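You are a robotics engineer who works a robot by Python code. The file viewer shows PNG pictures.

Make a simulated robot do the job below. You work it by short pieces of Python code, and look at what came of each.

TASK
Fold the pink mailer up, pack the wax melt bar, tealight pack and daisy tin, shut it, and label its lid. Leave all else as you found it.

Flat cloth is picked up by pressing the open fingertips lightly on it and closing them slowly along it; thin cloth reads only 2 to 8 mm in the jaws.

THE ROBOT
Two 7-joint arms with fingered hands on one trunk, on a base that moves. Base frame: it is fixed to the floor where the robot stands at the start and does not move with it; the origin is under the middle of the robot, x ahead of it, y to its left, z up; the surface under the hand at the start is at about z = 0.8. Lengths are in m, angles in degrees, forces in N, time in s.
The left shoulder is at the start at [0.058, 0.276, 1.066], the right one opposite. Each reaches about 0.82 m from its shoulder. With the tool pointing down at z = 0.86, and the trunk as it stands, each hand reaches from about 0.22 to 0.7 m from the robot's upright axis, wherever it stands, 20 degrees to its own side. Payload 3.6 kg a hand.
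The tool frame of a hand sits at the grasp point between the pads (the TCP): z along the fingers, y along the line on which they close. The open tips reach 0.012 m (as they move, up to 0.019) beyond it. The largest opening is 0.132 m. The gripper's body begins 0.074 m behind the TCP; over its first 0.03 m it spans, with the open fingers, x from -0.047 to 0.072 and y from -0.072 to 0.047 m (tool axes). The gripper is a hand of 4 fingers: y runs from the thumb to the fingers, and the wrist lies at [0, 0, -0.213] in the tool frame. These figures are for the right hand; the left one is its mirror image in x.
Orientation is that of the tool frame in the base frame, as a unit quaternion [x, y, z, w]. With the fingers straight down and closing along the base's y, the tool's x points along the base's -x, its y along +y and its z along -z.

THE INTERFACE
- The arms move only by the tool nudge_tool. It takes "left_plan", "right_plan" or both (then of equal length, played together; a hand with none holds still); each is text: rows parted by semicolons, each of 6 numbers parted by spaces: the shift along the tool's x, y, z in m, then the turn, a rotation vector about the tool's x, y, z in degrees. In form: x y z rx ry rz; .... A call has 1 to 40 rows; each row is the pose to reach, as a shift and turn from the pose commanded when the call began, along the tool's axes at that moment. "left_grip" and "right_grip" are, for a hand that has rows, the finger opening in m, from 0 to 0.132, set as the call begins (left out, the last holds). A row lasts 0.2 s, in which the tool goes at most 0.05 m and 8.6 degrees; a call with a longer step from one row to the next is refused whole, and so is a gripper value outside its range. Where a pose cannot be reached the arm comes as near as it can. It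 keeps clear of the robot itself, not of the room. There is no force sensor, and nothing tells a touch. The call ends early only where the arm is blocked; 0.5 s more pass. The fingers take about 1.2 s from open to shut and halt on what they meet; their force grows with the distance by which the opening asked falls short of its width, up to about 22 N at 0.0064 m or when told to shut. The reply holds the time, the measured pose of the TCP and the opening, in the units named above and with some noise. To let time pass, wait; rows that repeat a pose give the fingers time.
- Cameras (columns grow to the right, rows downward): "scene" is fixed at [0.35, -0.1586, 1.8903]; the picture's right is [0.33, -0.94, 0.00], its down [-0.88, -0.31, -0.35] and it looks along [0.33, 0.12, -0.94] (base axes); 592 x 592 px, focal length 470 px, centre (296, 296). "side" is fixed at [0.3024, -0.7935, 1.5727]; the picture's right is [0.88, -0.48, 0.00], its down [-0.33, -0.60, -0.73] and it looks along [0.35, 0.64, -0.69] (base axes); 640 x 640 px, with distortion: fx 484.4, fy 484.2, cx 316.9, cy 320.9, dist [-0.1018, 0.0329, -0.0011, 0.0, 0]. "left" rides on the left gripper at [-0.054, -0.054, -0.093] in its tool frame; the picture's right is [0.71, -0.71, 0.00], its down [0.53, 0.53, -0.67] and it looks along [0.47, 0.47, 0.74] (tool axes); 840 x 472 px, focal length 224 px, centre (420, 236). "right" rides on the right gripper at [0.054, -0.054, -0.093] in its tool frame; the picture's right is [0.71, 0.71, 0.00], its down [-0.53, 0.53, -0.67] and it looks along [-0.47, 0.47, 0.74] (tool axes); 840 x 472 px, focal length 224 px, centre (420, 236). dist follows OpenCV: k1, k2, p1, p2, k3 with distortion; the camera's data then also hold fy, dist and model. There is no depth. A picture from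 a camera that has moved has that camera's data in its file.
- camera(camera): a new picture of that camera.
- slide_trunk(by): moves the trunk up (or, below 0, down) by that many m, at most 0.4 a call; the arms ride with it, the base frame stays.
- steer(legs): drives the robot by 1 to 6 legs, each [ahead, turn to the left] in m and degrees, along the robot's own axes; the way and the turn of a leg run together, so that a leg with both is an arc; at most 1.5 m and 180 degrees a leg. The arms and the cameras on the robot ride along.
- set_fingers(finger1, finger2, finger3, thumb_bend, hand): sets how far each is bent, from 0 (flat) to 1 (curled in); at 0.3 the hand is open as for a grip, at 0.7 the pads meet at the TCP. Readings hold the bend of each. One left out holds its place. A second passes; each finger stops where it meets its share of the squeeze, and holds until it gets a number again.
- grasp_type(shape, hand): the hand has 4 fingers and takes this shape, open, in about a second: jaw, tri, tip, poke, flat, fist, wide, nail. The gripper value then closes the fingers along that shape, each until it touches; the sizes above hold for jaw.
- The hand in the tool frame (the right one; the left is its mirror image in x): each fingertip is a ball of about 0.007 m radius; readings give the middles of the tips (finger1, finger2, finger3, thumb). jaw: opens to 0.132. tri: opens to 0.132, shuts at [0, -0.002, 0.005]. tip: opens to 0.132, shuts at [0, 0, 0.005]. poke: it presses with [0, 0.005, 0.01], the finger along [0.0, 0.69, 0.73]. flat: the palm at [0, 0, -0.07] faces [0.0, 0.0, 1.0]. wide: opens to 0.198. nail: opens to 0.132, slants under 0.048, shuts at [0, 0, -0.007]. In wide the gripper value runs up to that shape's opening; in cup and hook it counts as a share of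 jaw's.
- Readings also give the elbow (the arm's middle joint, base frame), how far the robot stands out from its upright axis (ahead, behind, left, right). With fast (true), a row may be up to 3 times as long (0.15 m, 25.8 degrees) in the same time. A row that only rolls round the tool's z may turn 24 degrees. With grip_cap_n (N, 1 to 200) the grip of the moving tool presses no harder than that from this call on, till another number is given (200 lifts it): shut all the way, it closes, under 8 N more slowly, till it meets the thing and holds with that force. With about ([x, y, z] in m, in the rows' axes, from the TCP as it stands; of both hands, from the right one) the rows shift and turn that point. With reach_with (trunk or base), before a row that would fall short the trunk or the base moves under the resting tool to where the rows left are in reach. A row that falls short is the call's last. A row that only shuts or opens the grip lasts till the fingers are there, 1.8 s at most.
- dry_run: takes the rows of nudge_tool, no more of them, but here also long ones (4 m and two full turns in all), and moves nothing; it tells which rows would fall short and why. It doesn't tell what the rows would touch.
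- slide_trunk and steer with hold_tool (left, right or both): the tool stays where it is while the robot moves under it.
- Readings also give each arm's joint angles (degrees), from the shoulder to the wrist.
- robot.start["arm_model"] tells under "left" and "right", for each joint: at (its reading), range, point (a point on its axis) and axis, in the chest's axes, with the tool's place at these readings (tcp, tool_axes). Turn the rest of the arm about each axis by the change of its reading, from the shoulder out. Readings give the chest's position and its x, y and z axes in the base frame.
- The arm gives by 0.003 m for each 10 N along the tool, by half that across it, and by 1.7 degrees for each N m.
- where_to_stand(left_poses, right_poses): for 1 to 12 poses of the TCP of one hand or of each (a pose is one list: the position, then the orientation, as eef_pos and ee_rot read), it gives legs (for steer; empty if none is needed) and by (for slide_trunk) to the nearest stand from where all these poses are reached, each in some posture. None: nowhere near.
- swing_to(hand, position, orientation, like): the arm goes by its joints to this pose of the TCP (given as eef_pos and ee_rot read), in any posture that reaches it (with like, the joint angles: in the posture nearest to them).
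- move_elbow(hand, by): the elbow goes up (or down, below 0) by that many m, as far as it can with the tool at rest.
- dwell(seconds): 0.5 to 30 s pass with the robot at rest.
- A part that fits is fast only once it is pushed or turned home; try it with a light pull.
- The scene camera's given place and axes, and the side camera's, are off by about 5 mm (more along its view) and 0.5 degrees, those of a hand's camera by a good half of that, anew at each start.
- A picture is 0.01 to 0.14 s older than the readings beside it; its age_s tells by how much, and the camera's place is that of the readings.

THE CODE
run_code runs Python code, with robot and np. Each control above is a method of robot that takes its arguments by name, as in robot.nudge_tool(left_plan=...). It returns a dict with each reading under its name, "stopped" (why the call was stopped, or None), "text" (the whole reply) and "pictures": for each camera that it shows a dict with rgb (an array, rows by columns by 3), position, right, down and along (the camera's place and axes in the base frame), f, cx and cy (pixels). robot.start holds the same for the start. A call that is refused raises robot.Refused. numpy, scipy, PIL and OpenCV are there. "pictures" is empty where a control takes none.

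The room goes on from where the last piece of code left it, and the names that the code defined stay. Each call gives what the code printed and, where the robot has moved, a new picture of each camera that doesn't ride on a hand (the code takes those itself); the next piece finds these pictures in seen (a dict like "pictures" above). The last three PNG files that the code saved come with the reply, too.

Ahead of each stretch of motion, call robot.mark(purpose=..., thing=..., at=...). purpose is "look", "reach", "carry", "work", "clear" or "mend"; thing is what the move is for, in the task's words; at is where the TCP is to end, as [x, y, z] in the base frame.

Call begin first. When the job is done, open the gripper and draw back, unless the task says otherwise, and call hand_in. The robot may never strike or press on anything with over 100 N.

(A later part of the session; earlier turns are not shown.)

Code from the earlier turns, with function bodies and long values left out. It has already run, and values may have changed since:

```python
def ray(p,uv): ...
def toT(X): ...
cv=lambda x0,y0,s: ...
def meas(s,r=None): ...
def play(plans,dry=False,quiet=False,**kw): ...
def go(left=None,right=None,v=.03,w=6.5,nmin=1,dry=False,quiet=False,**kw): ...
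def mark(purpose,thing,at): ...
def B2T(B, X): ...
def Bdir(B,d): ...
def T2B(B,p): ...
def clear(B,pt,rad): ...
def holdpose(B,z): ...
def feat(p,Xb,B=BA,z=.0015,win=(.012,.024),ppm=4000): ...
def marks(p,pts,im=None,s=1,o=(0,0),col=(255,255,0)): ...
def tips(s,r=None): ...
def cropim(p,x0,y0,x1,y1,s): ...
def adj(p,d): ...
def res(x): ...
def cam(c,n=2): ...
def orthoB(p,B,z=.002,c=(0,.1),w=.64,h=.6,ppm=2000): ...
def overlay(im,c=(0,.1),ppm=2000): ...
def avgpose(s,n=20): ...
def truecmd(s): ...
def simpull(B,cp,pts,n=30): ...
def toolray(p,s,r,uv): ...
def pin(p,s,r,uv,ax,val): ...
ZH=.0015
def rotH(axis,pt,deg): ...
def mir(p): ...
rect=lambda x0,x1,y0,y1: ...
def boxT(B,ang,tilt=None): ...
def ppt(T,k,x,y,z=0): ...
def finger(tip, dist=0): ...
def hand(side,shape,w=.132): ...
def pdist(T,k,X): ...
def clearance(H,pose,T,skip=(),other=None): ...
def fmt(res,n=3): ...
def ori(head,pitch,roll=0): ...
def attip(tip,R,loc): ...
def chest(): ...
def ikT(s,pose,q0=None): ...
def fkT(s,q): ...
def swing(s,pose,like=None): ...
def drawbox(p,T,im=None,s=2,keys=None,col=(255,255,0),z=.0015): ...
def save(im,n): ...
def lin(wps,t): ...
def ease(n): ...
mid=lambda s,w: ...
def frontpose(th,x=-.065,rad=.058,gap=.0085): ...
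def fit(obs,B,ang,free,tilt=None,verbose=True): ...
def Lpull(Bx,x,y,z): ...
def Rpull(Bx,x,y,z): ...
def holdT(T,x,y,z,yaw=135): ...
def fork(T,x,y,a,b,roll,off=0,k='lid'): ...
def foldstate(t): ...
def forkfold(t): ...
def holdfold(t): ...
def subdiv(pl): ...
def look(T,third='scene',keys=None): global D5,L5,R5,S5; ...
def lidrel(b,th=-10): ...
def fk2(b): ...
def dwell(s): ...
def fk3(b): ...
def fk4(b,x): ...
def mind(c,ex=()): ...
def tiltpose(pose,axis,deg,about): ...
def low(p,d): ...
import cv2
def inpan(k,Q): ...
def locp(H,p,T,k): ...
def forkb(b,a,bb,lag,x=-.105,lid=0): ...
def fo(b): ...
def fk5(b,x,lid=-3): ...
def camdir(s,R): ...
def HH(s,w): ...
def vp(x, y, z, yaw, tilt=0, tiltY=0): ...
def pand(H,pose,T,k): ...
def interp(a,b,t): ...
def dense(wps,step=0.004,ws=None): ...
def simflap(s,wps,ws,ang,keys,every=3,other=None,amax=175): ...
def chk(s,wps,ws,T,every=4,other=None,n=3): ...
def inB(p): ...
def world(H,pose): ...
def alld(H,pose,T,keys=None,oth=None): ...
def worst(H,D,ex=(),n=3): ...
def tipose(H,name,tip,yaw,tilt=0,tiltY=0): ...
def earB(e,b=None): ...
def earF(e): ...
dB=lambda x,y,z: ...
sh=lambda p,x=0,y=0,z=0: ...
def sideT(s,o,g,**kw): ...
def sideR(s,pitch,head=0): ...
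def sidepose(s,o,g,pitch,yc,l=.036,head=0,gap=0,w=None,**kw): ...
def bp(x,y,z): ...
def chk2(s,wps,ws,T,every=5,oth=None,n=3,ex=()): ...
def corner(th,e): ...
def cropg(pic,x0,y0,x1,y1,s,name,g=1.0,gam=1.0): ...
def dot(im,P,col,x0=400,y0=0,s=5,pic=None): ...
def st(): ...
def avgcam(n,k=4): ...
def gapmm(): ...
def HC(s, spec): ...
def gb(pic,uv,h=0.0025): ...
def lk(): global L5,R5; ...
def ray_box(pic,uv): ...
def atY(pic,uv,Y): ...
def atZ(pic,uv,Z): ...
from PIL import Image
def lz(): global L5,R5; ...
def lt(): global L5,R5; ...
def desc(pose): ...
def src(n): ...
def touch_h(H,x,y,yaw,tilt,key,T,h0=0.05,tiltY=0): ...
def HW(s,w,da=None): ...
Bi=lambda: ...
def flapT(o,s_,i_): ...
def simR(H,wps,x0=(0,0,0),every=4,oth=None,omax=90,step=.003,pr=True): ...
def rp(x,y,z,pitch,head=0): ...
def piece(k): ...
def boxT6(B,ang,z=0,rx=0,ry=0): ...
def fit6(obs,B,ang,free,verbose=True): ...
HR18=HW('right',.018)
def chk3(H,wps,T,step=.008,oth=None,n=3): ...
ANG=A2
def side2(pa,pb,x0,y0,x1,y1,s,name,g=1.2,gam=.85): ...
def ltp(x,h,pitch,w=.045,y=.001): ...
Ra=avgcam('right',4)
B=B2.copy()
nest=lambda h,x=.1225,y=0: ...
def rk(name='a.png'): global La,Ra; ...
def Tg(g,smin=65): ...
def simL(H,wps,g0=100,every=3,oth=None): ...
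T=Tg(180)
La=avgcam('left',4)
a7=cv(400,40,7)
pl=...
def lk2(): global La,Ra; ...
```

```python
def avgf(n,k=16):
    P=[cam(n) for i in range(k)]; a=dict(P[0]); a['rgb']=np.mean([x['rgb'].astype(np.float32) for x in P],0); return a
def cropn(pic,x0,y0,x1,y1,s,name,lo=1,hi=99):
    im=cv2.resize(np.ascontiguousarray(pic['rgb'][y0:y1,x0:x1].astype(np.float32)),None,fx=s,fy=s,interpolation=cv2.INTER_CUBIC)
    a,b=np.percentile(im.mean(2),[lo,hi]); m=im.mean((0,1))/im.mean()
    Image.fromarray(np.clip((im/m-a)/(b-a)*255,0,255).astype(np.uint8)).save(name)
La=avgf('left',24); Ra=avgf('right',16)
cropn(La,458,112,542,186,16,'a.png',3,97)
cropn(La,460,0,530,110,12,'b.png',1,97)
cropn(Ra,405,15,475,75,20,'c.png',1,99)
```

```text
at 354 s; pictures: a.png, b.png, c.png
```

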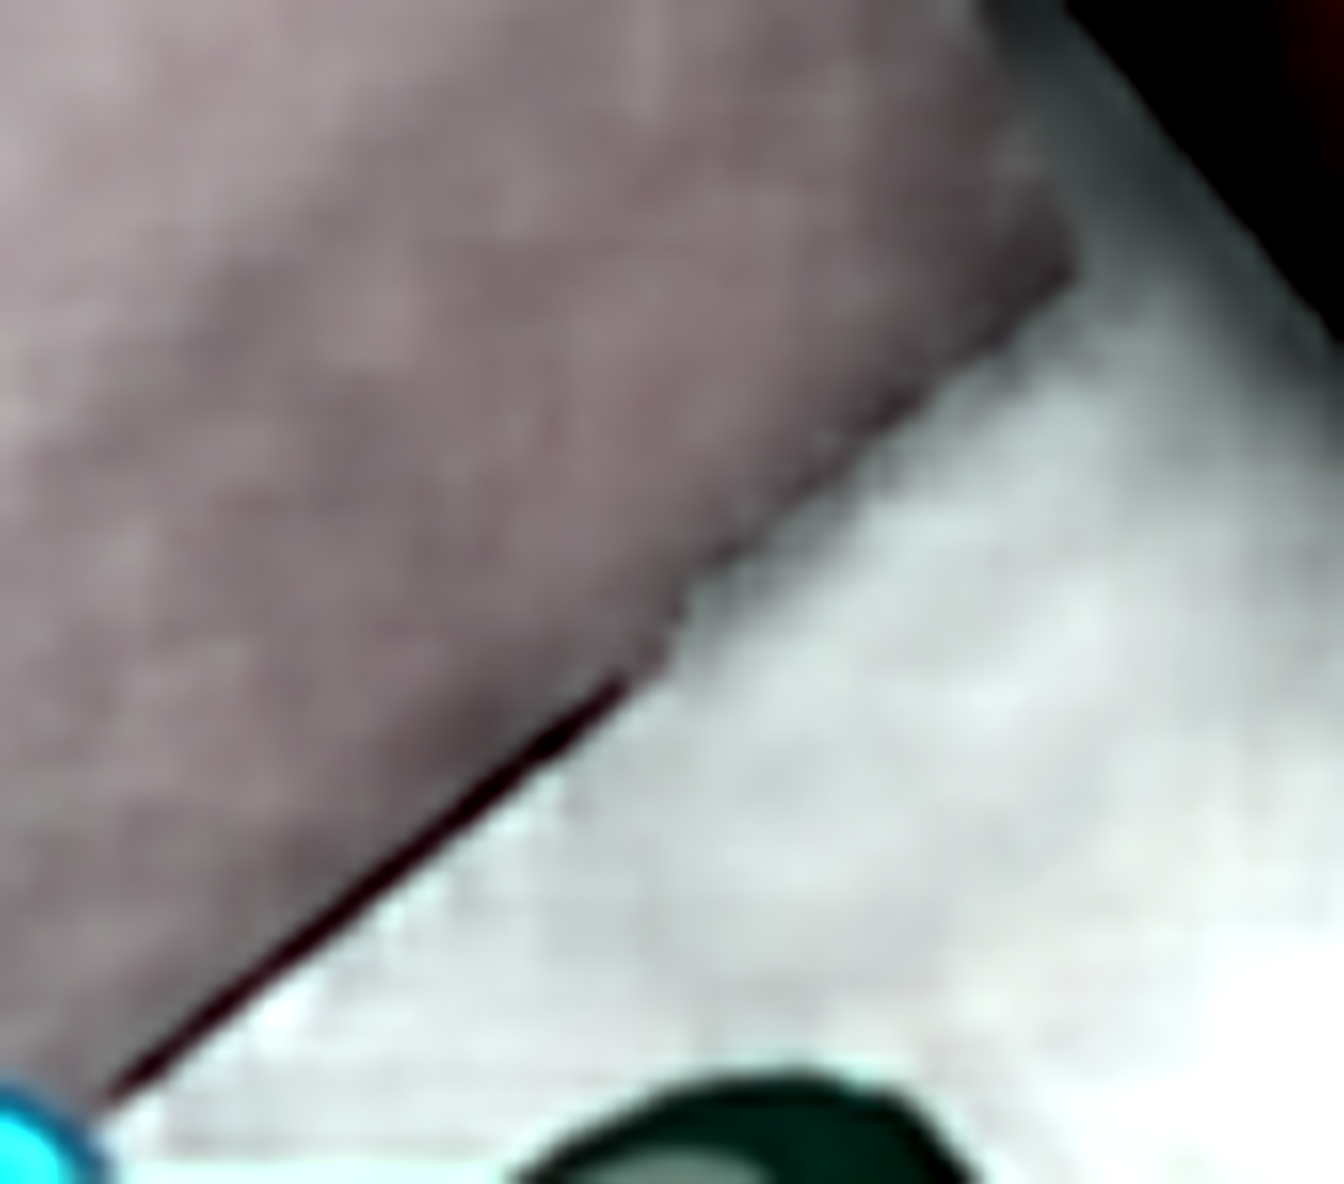

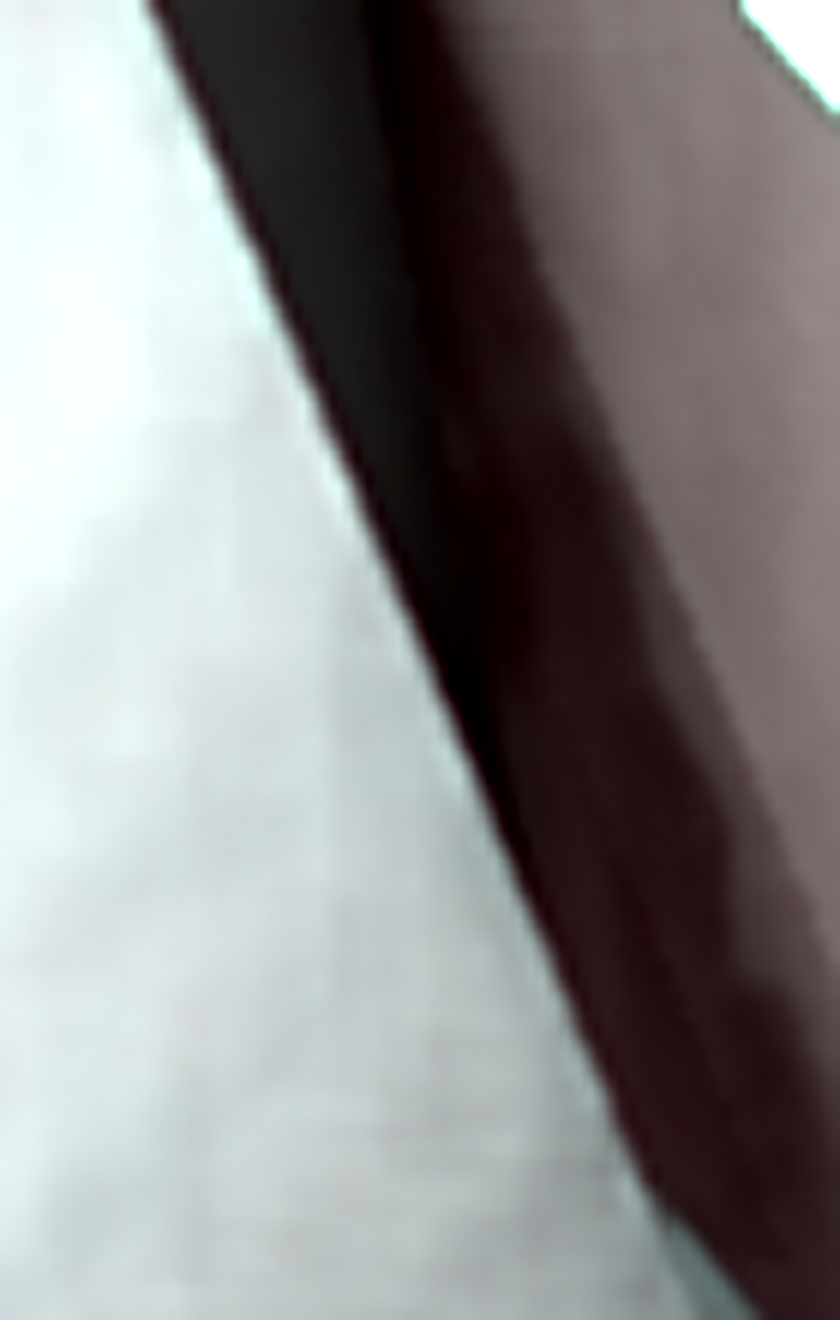

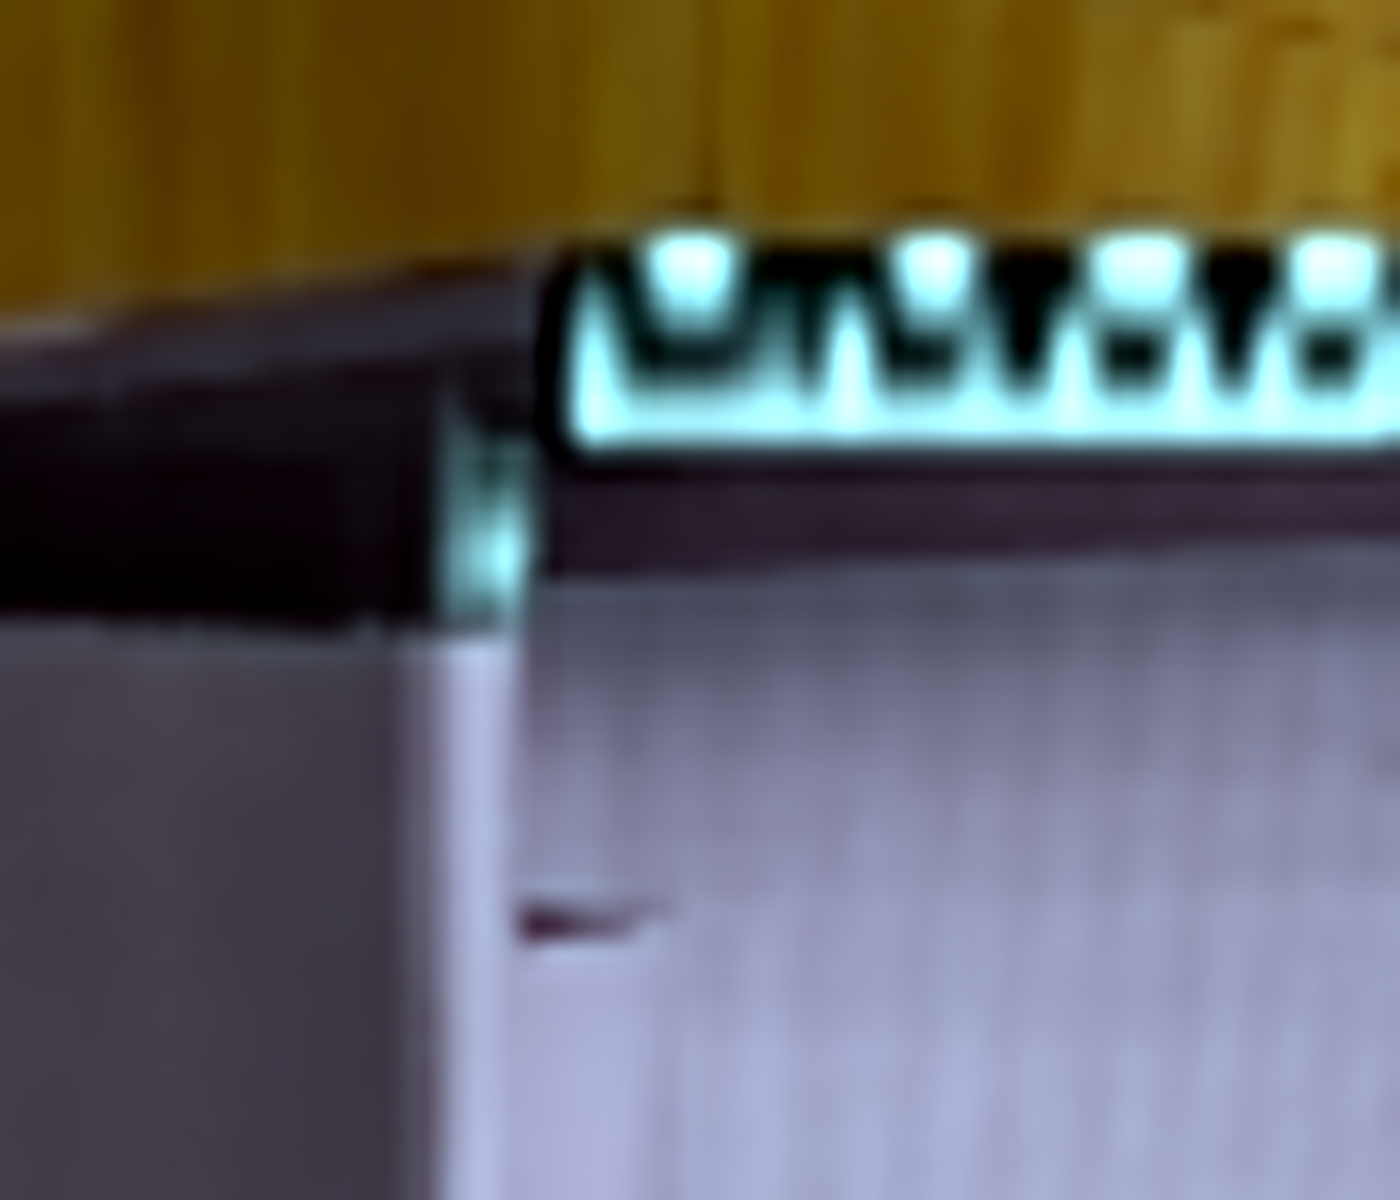

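```python
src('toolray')
c4=cv(200,0,4)
pL,RL=meas('left')
def intool(pic,uv,axis,val,s='left'):
    p,R=meas(s); c,v=ray(pic,uv); c=toT(c); v=toT(v); c=R.T@(c-p); v=R.T@v; t=(val-c[axis])/v[axis]; return c+t*v
for nm,uv in(('PIP',(585,785)),('DIP',(735,738))):
    for y in(-.008,-.010,-.012):
        q=intool(La,c4(*uv),1,y); print(nm,y,q.round(4),inB(pL+RL@q).round(4))
cropg(La,290,160,430,240,11,'a.png',1.5,.75)
Sa=avgf('scene',16); cropg(Sa,340,360,410,405,20,'b.png',1.3,.8)
cropg(Ra,420,150,540,250,12,'c.png',1.5,.75)
```

```text
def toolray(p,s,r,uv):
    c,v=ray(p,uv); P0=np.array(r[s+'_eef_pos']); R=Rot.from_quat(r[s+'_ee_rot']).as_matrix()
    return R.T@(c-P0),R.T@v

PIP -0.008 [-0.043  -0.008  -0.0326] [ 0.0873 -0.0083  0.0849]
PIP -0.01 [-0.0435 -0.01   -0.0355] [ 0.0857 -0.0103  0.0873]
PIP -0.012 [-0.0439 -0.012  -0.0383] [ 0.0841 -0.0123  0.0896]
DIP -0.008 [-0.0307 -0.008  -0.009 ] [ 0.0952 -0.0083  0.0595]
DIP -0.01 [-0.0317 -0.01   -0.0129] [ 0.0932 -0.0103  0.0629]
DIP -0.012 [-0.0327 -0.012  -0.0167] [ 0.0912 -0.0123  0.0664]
at 354 s; pictures: a.png, b.png, c.png
```

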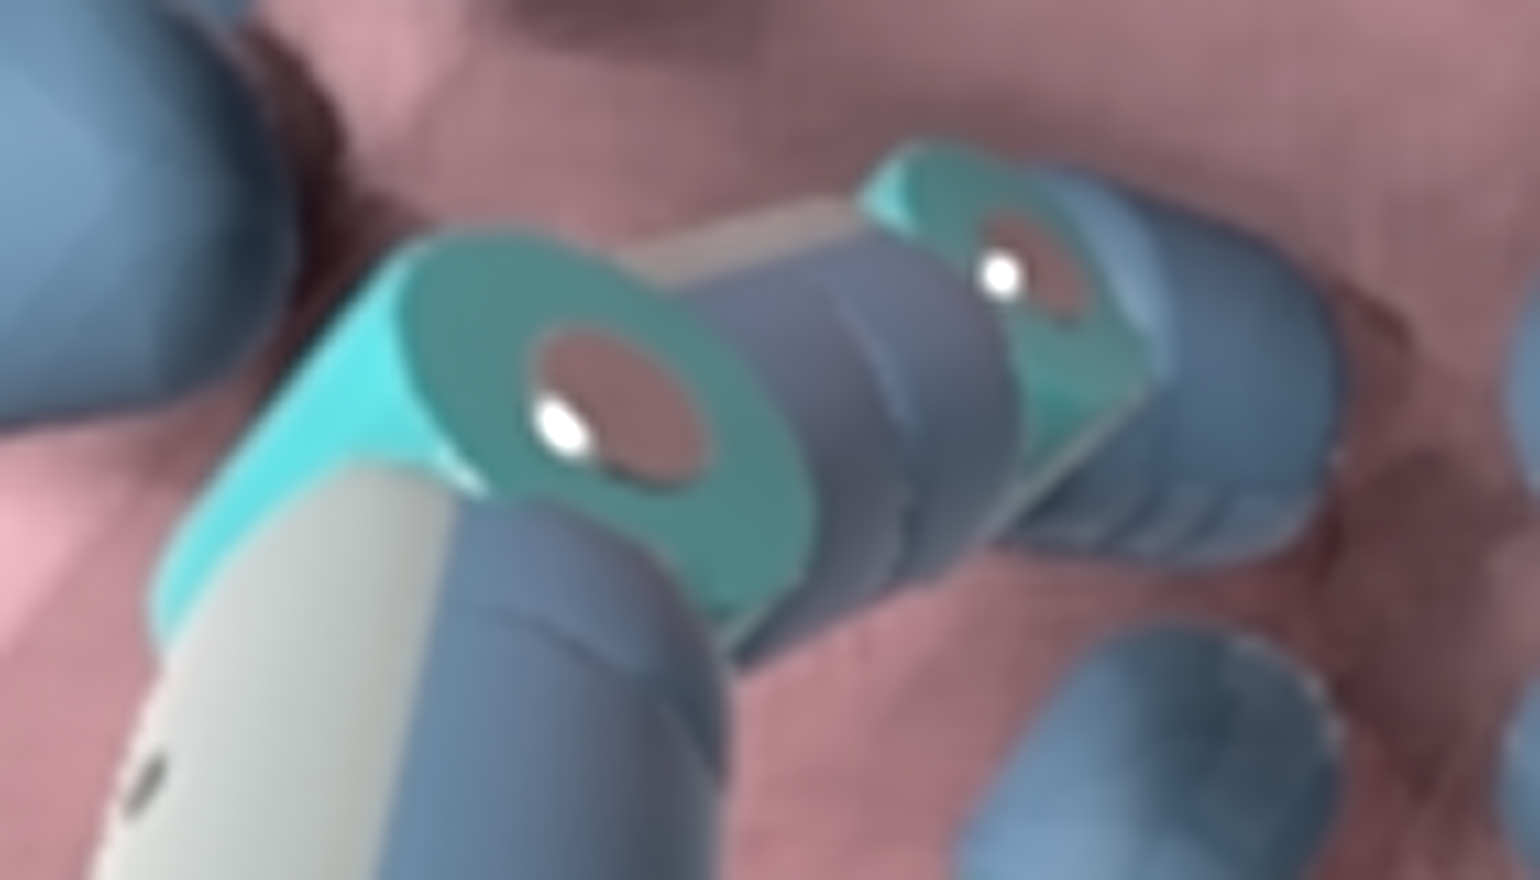

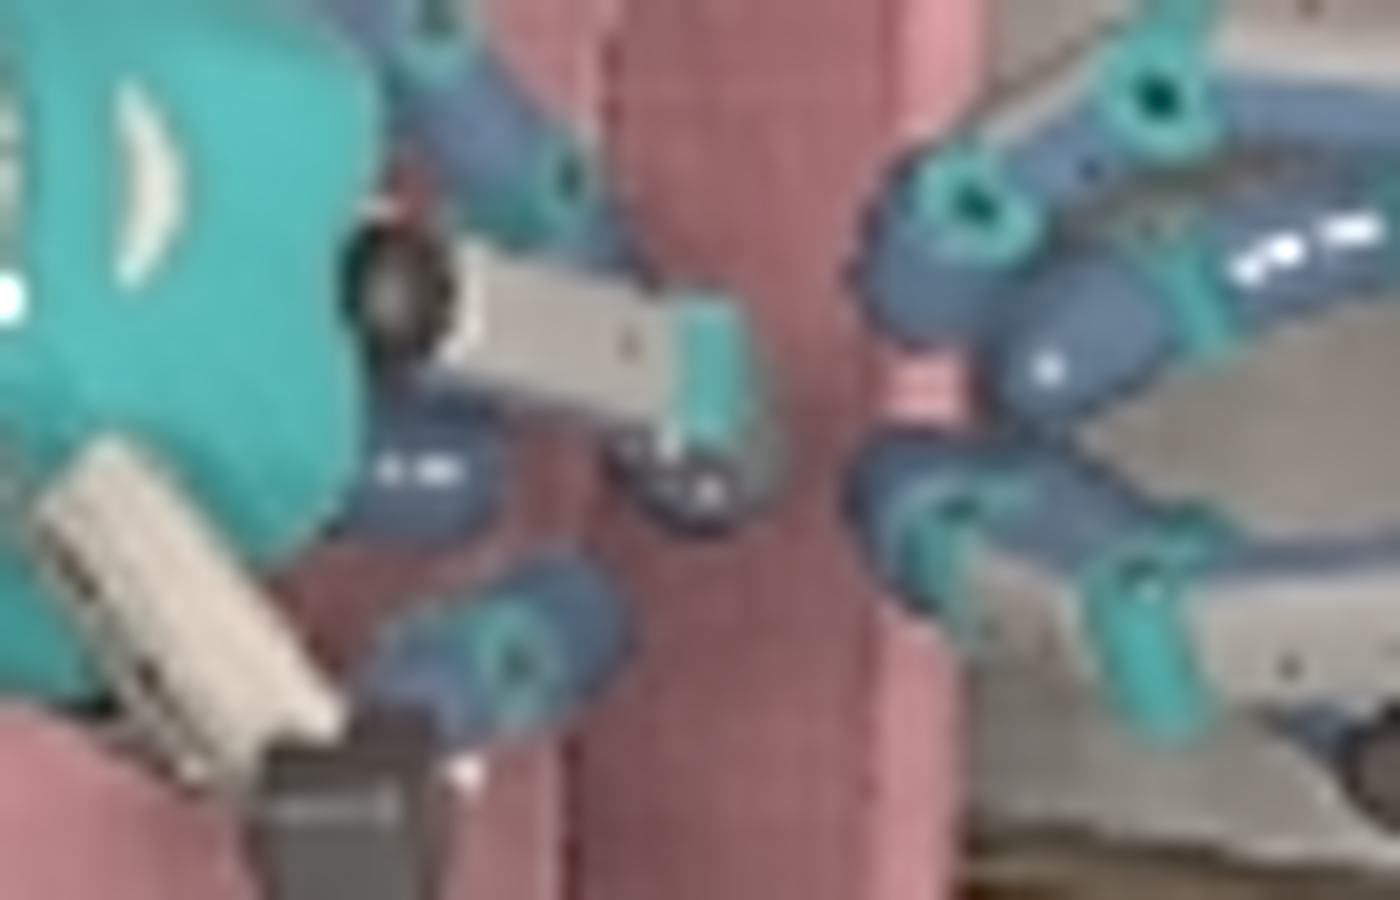

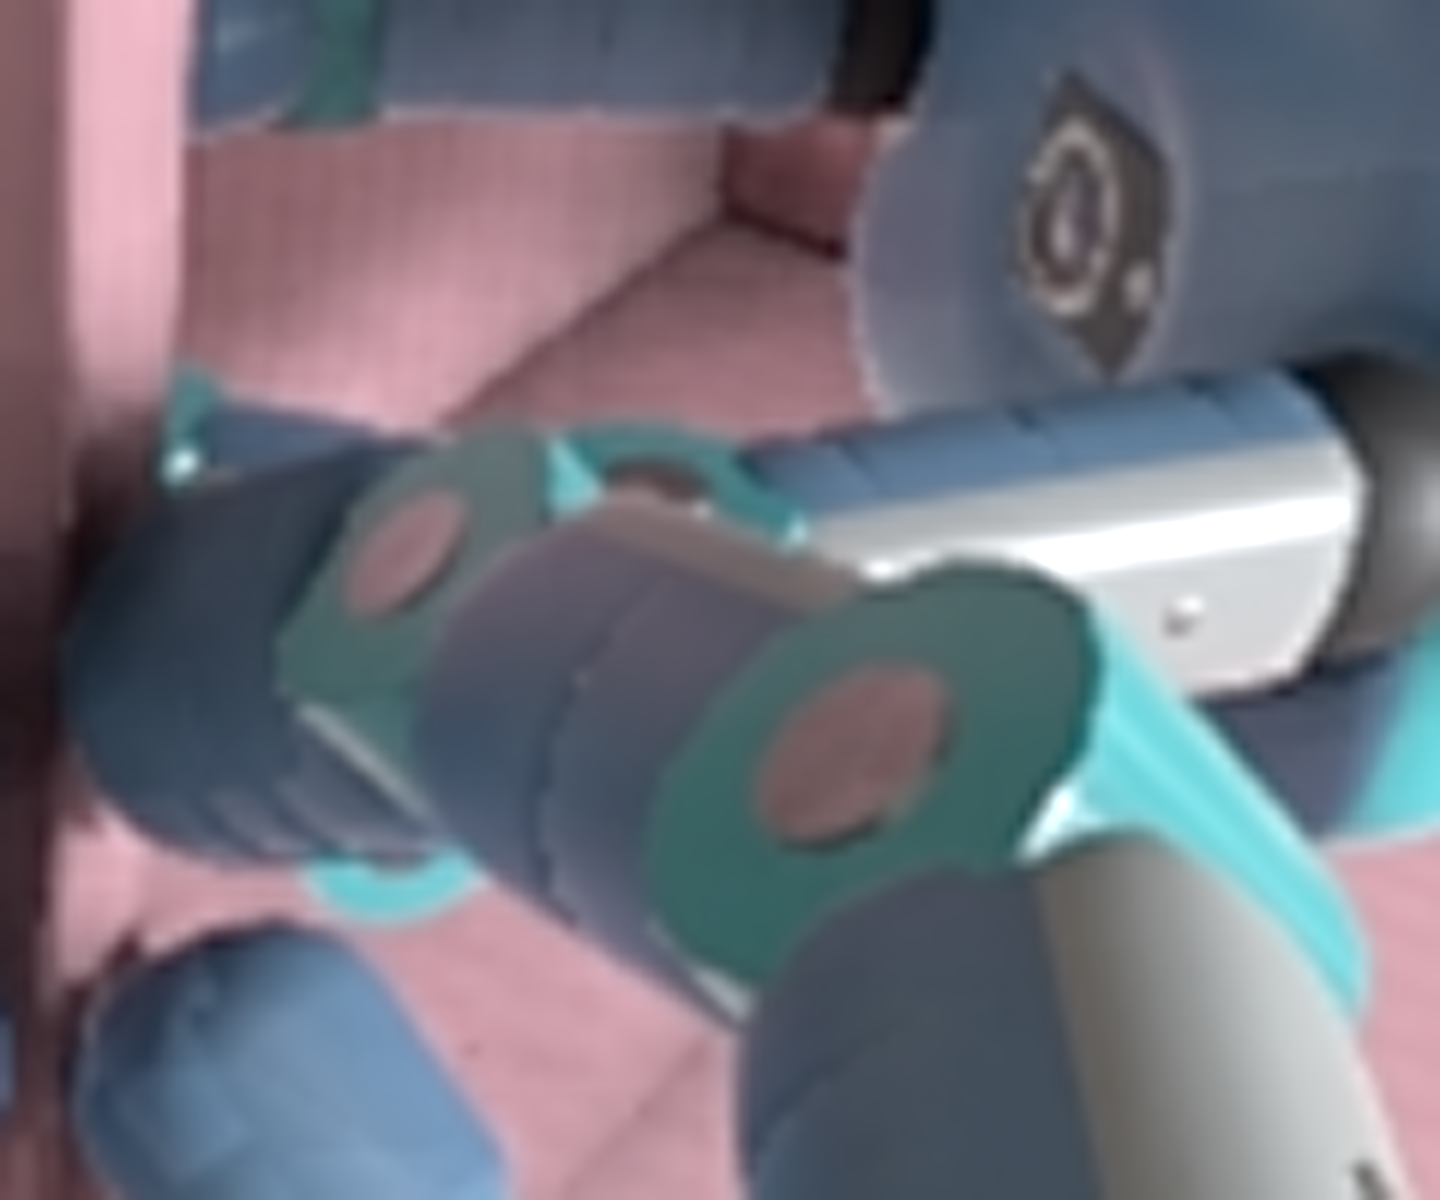

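```python
WP=[vp(.070,0,.029,82,-44),vp(.064,0,.0245,52,-40),vp(.070,0,.0235,52,-40),vp(.079,0,.026,52,-40),vp(.090,0,.033,52,-40)]
HLr=HC('left',{k:(.016,.005,-45) for k in('f1','f2','f3','th')})
for p in WP: print(inB(p[0]).round(3),worst(HLr,alld(HLr,p,Tg(160),oth=(HR18,meas('right'))),n=5))
mark('mend','inner right side wall of the pink mailer: push its foot lower down',WP[-1][0])
r=go(left=WP[:2],right=[nest(.071,.122)],v=.008,w=7); st(); print([inB(t).round(4) for t in tips('right')])
lk2()
```

```text
[ 0.07  -0.     0.029] [(0, 'f1tip', 'iR'), (4, 'f3m', 'base'), (7, 'f3m', 'table'), (18, 'f1m', 'eFR'), (18, 'f1m', 'sR')]
[0.064 0.    0.024] [(3, 'f3tip', 'base'), (5, 'f1tip', 'iR'), (6, 'f3tip', 'table'), (18, 'cam', 'f'), (27, 'f1m', 'eFR')]
[ 0.07  -0.     0.023] [(-1, 'f1tip', 'iR'), (2, 'f3tip', 'base'), (5, 'f3tip', 'table'), (17, 'cam', 'f'), (21, 'f1m', 'eFR')]
[ 0.079 -0.     0.026] [(-8, 'f1tip', 'iR'), (4, 'f3tip', 'base'), (7, 'f3tip', 'table'), (12, 'f1m', 'eFR'), (14, 'f1m', 'oR')]
[ 0.09  -0.     0.033] [(-9, 'f2m', 'iR'), (1, 'f1m', 'eFR'), (2, 'f1m', 'sR'), (3, 'f1m', 'oR'), (3, 'f2tip', 'eBR')]
TEXT ["left joints allow a turn about the tool's z of: [360.0, -190.0]", "right joints allow a turn about the tool's z of: [200.0, -360.0]"]
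left p [ 0.5195 -0.3292  0.8239] err mm [-1.  -0.8 -0.6] rot err [-0.  -0.2 -0. ] w 0.0187 q [25.4, 29.8, -60.4, 100.2, 59.1, -51.6, 14.8] elbow [0.355 0.047 1.032]
right p [ 0.5241 -0.3884  0.8736] err mm [ 1.5 -2.1  2.6] rot err [ 0.2 -0.1 -0.1] w 0.0183 q [24.9, 40.4, -60.8, 108.3, 71.8, -38.3, 4.3] elbow [ 0.408 -0.815  1.058]
R [0.1241 0.0014 0.0736] f1 [ 0.1138 -0.0092  0.0797]  L [ 0.0648 -0.001   0.0239] [array([ 0.0775, -0.0105,  0.028 ]), array([0.076 , 0.0109, 0.0257]), array([0.0584, 0.0085, 0.0123])]
[array([ 0.1138, -0.0092,  0.0797]), array([0.1127, 0.0136, 0.0792]), array([0.1278, 0.0089, 0.0661]), array([ 0.1263, -0.0072,  0.0646])]
at 357 s; pictures: scene, side, a.png, b.png, c.png
```

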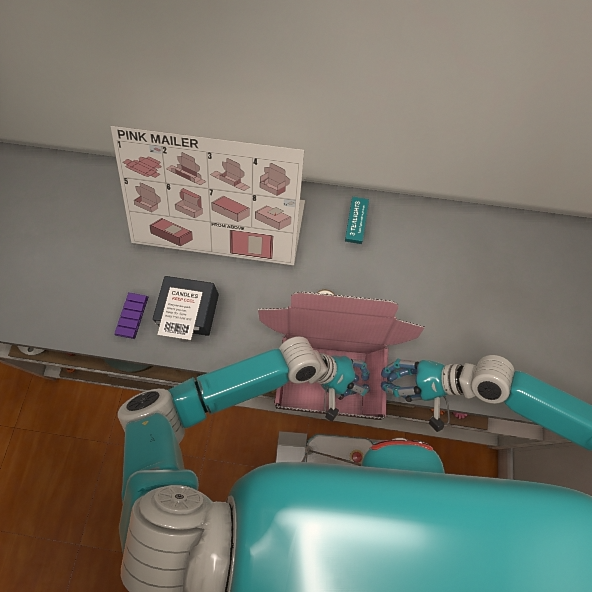

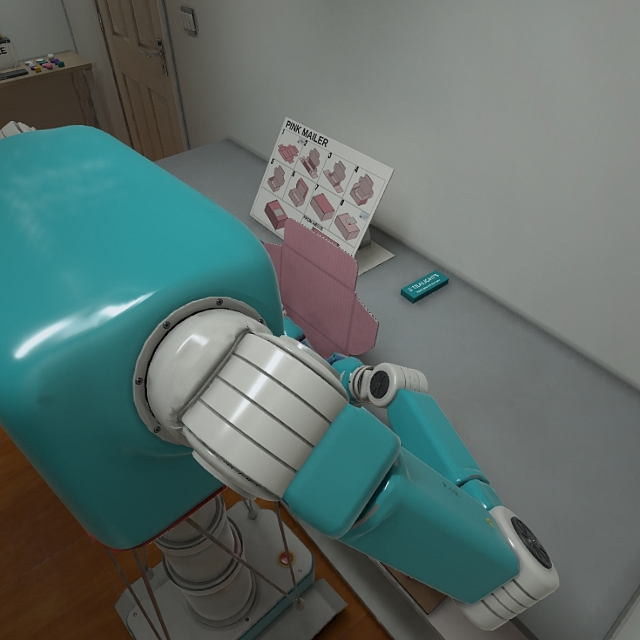

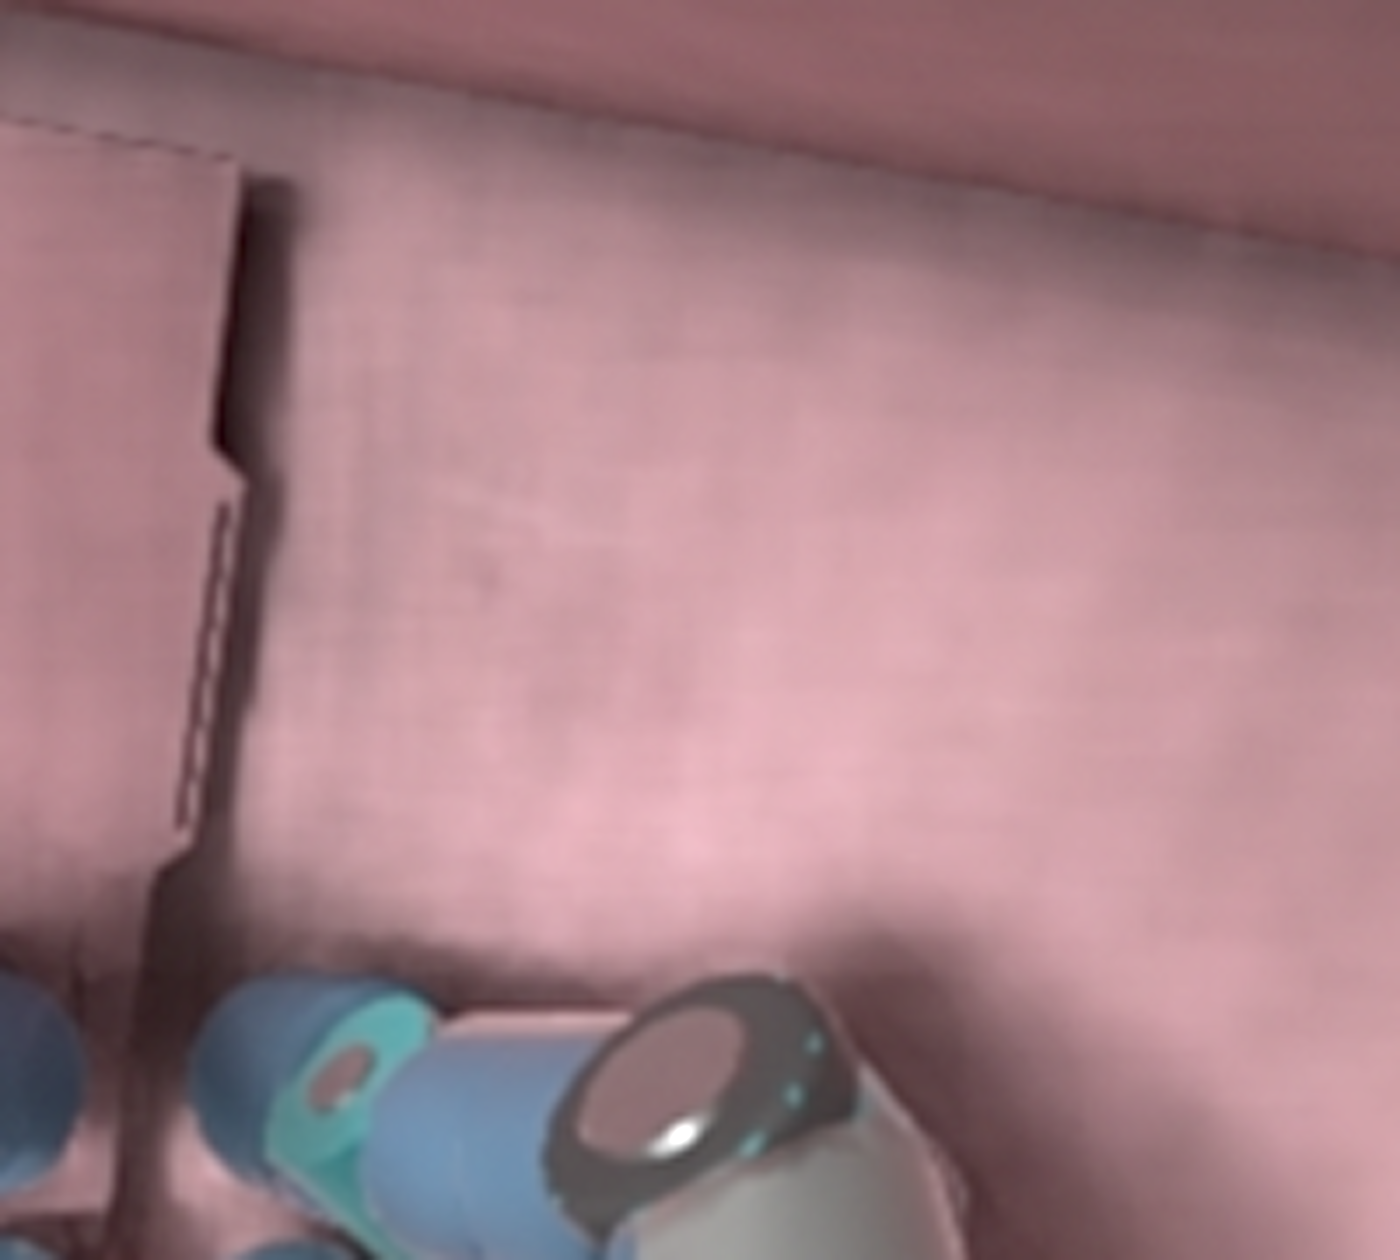

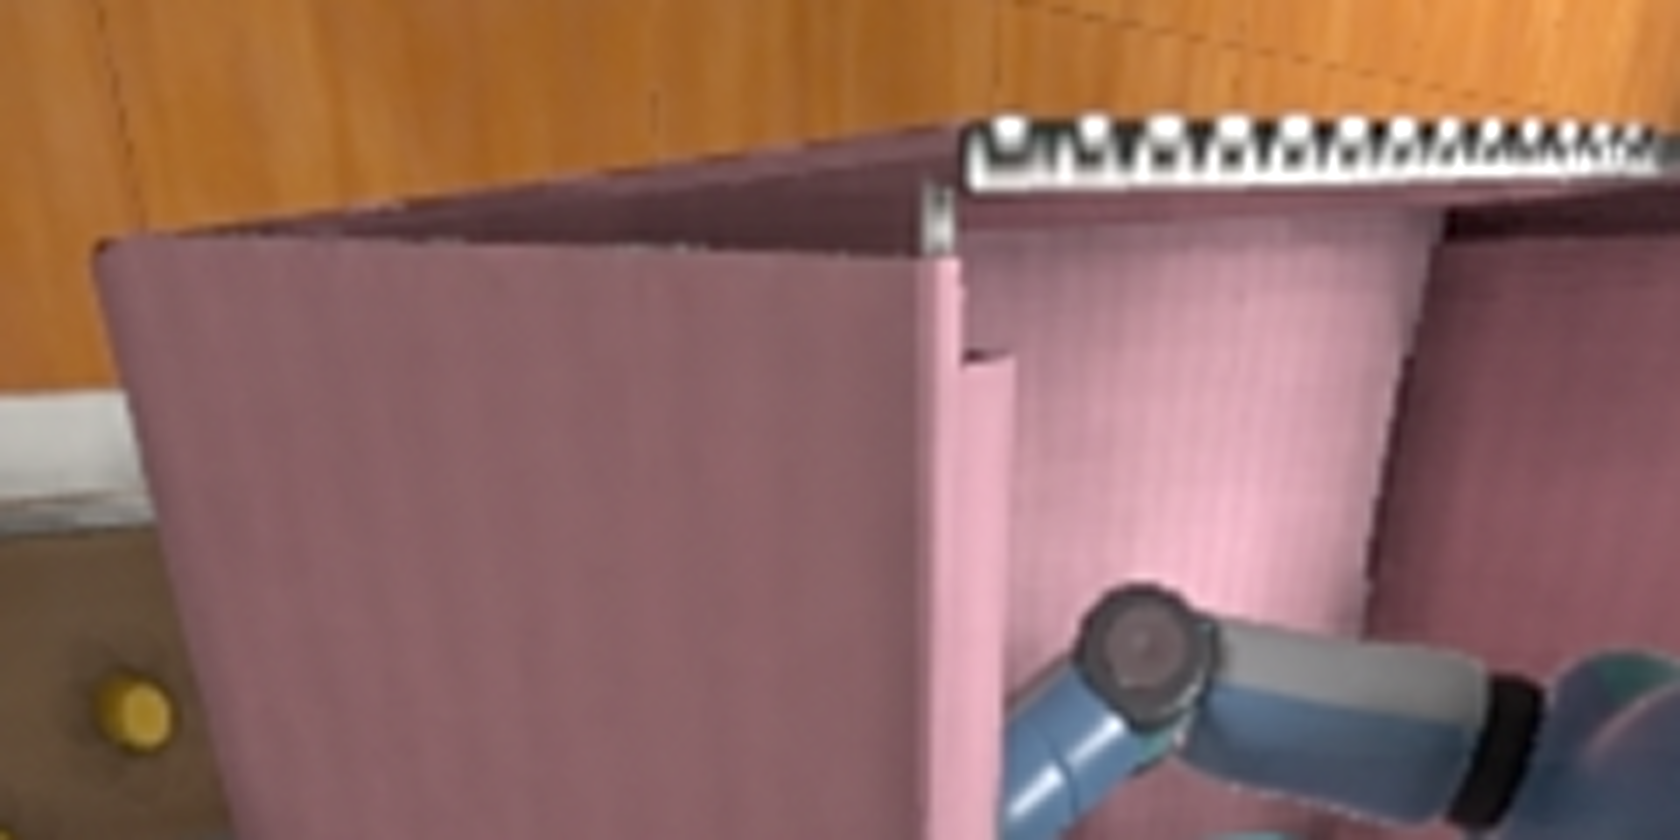

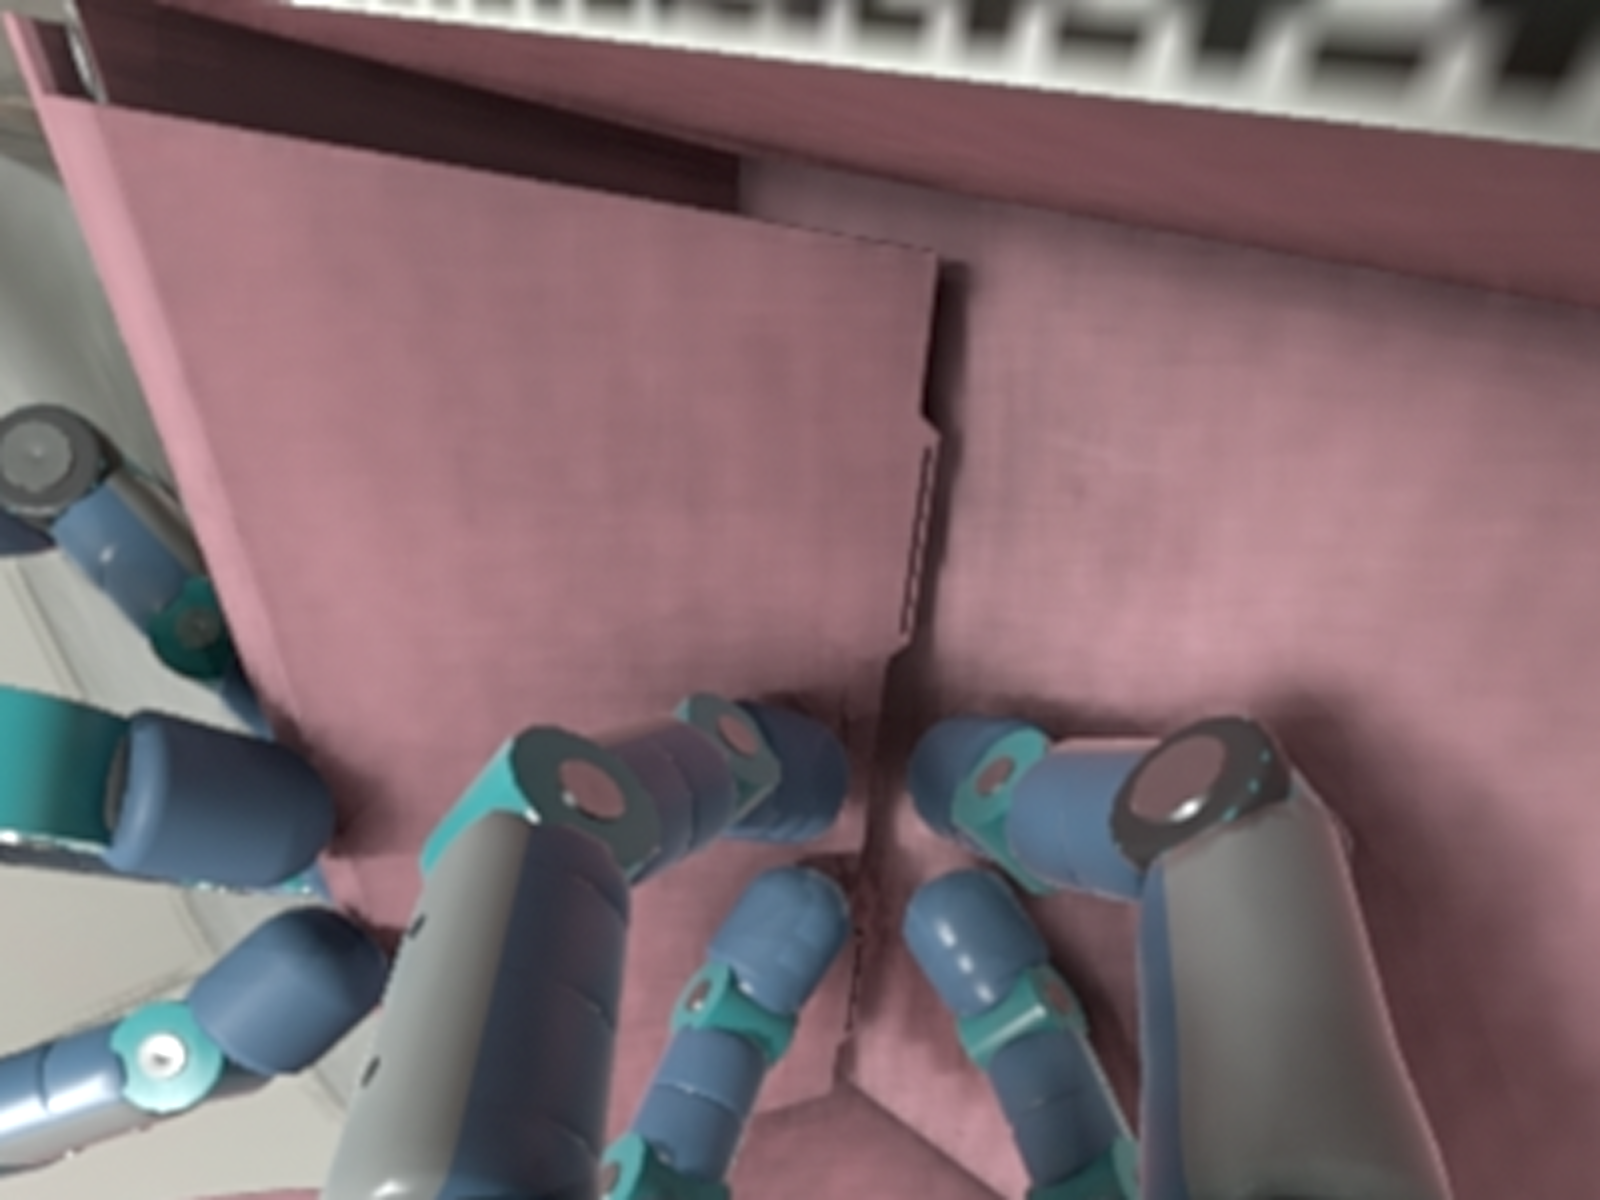

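```python
La=avgf('left',10); Ra=avgf('right',8)
cropg(La,190,0,270,60,18,'a.png',1.3,.8)
c4=cv(200,0,4); b7=cv(295,10,7)
ob=[(La,'iR',(.262615,-.067388,-.00125),c4(938,253)),(La,'iR',(.262615,.067388,-.00125),c4(835,1075)),(La,'iR',(.193245,-.0698655,-.00125),c4(100,105)),(La,'sR',(.186308,-.0698655,-.00125),c4(45,95)),(La,'base',(.1113,-.0727,.00125),c4(738,157)),(La,'oR',(.186308,-.0739),c4(15,15)),
(Ra,'oR',(.115,-.0739,-.00125),b7(95,250)),(Ra,'oR',(.1868,-.0739),b7(940,260)),(Ra,'f',(.1125,-.1447),b7(965,160)),(Ra,'sR',(.193245,-.0698655,-.00125),b7(1018,360))]
B2,A2,E2=fit6(ob,B,dict(ANG,oR=90,sR=85,iR=70),['u','v','h','z','f','oR','sR','iR'])
T=boxT6(B2,A2,**E2)
def onpanel(pic,uv,T,k,z=-.00125):
    c,v=ray(pic,uv); c=toT(c); v=toT(v); M=np.linalg.inv(T[k]); c=(M@np.r_[c,1])[:3]; v=M[:3,:3]@v; t=(ZH+z-c[2])/v[2]; return c+t*v
for uv in((922,413),(938,435),(905,640),(888,660),(928,448),(904,632)): print(onpanel(La,c4(*uv),T,'iR').round(4))
save(drawbox(La,T,s=4)[:1200,700:2300] if False else drawbox(dict(La,rgb=La['rgb'].astype(np.uint8)),T,s=4)[:1200,700:2300],'b.png')
```

```text
{'u': 518.1, 'v': -265.4, 'h': 2.6, 'z': -0.4, 'f': 86.6, 'oR': 91.5, 'sR': 104.8, 'iR': 50.0} res [-0.  -0.6 -0.3  0.3  0.3  0.  -1.   0.4  1.4 -1.  -0.1  0.2 -0.5 -0.   1.   0.5 -0.7  0.  -0.2  0.2]
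[ 0.2633 -0.0518  0.0003]
[ 0.2658 -0.0495  0.0003]
[ 0.2652 -0.0243  0.0003]
[ 0.263  -0.0217  0.0002]
[ 0.2647 -0.0481  0.0003]
[ 0.2649 -0.0255  0.0003]
at 357 s; pictures: a.png, b.png
```

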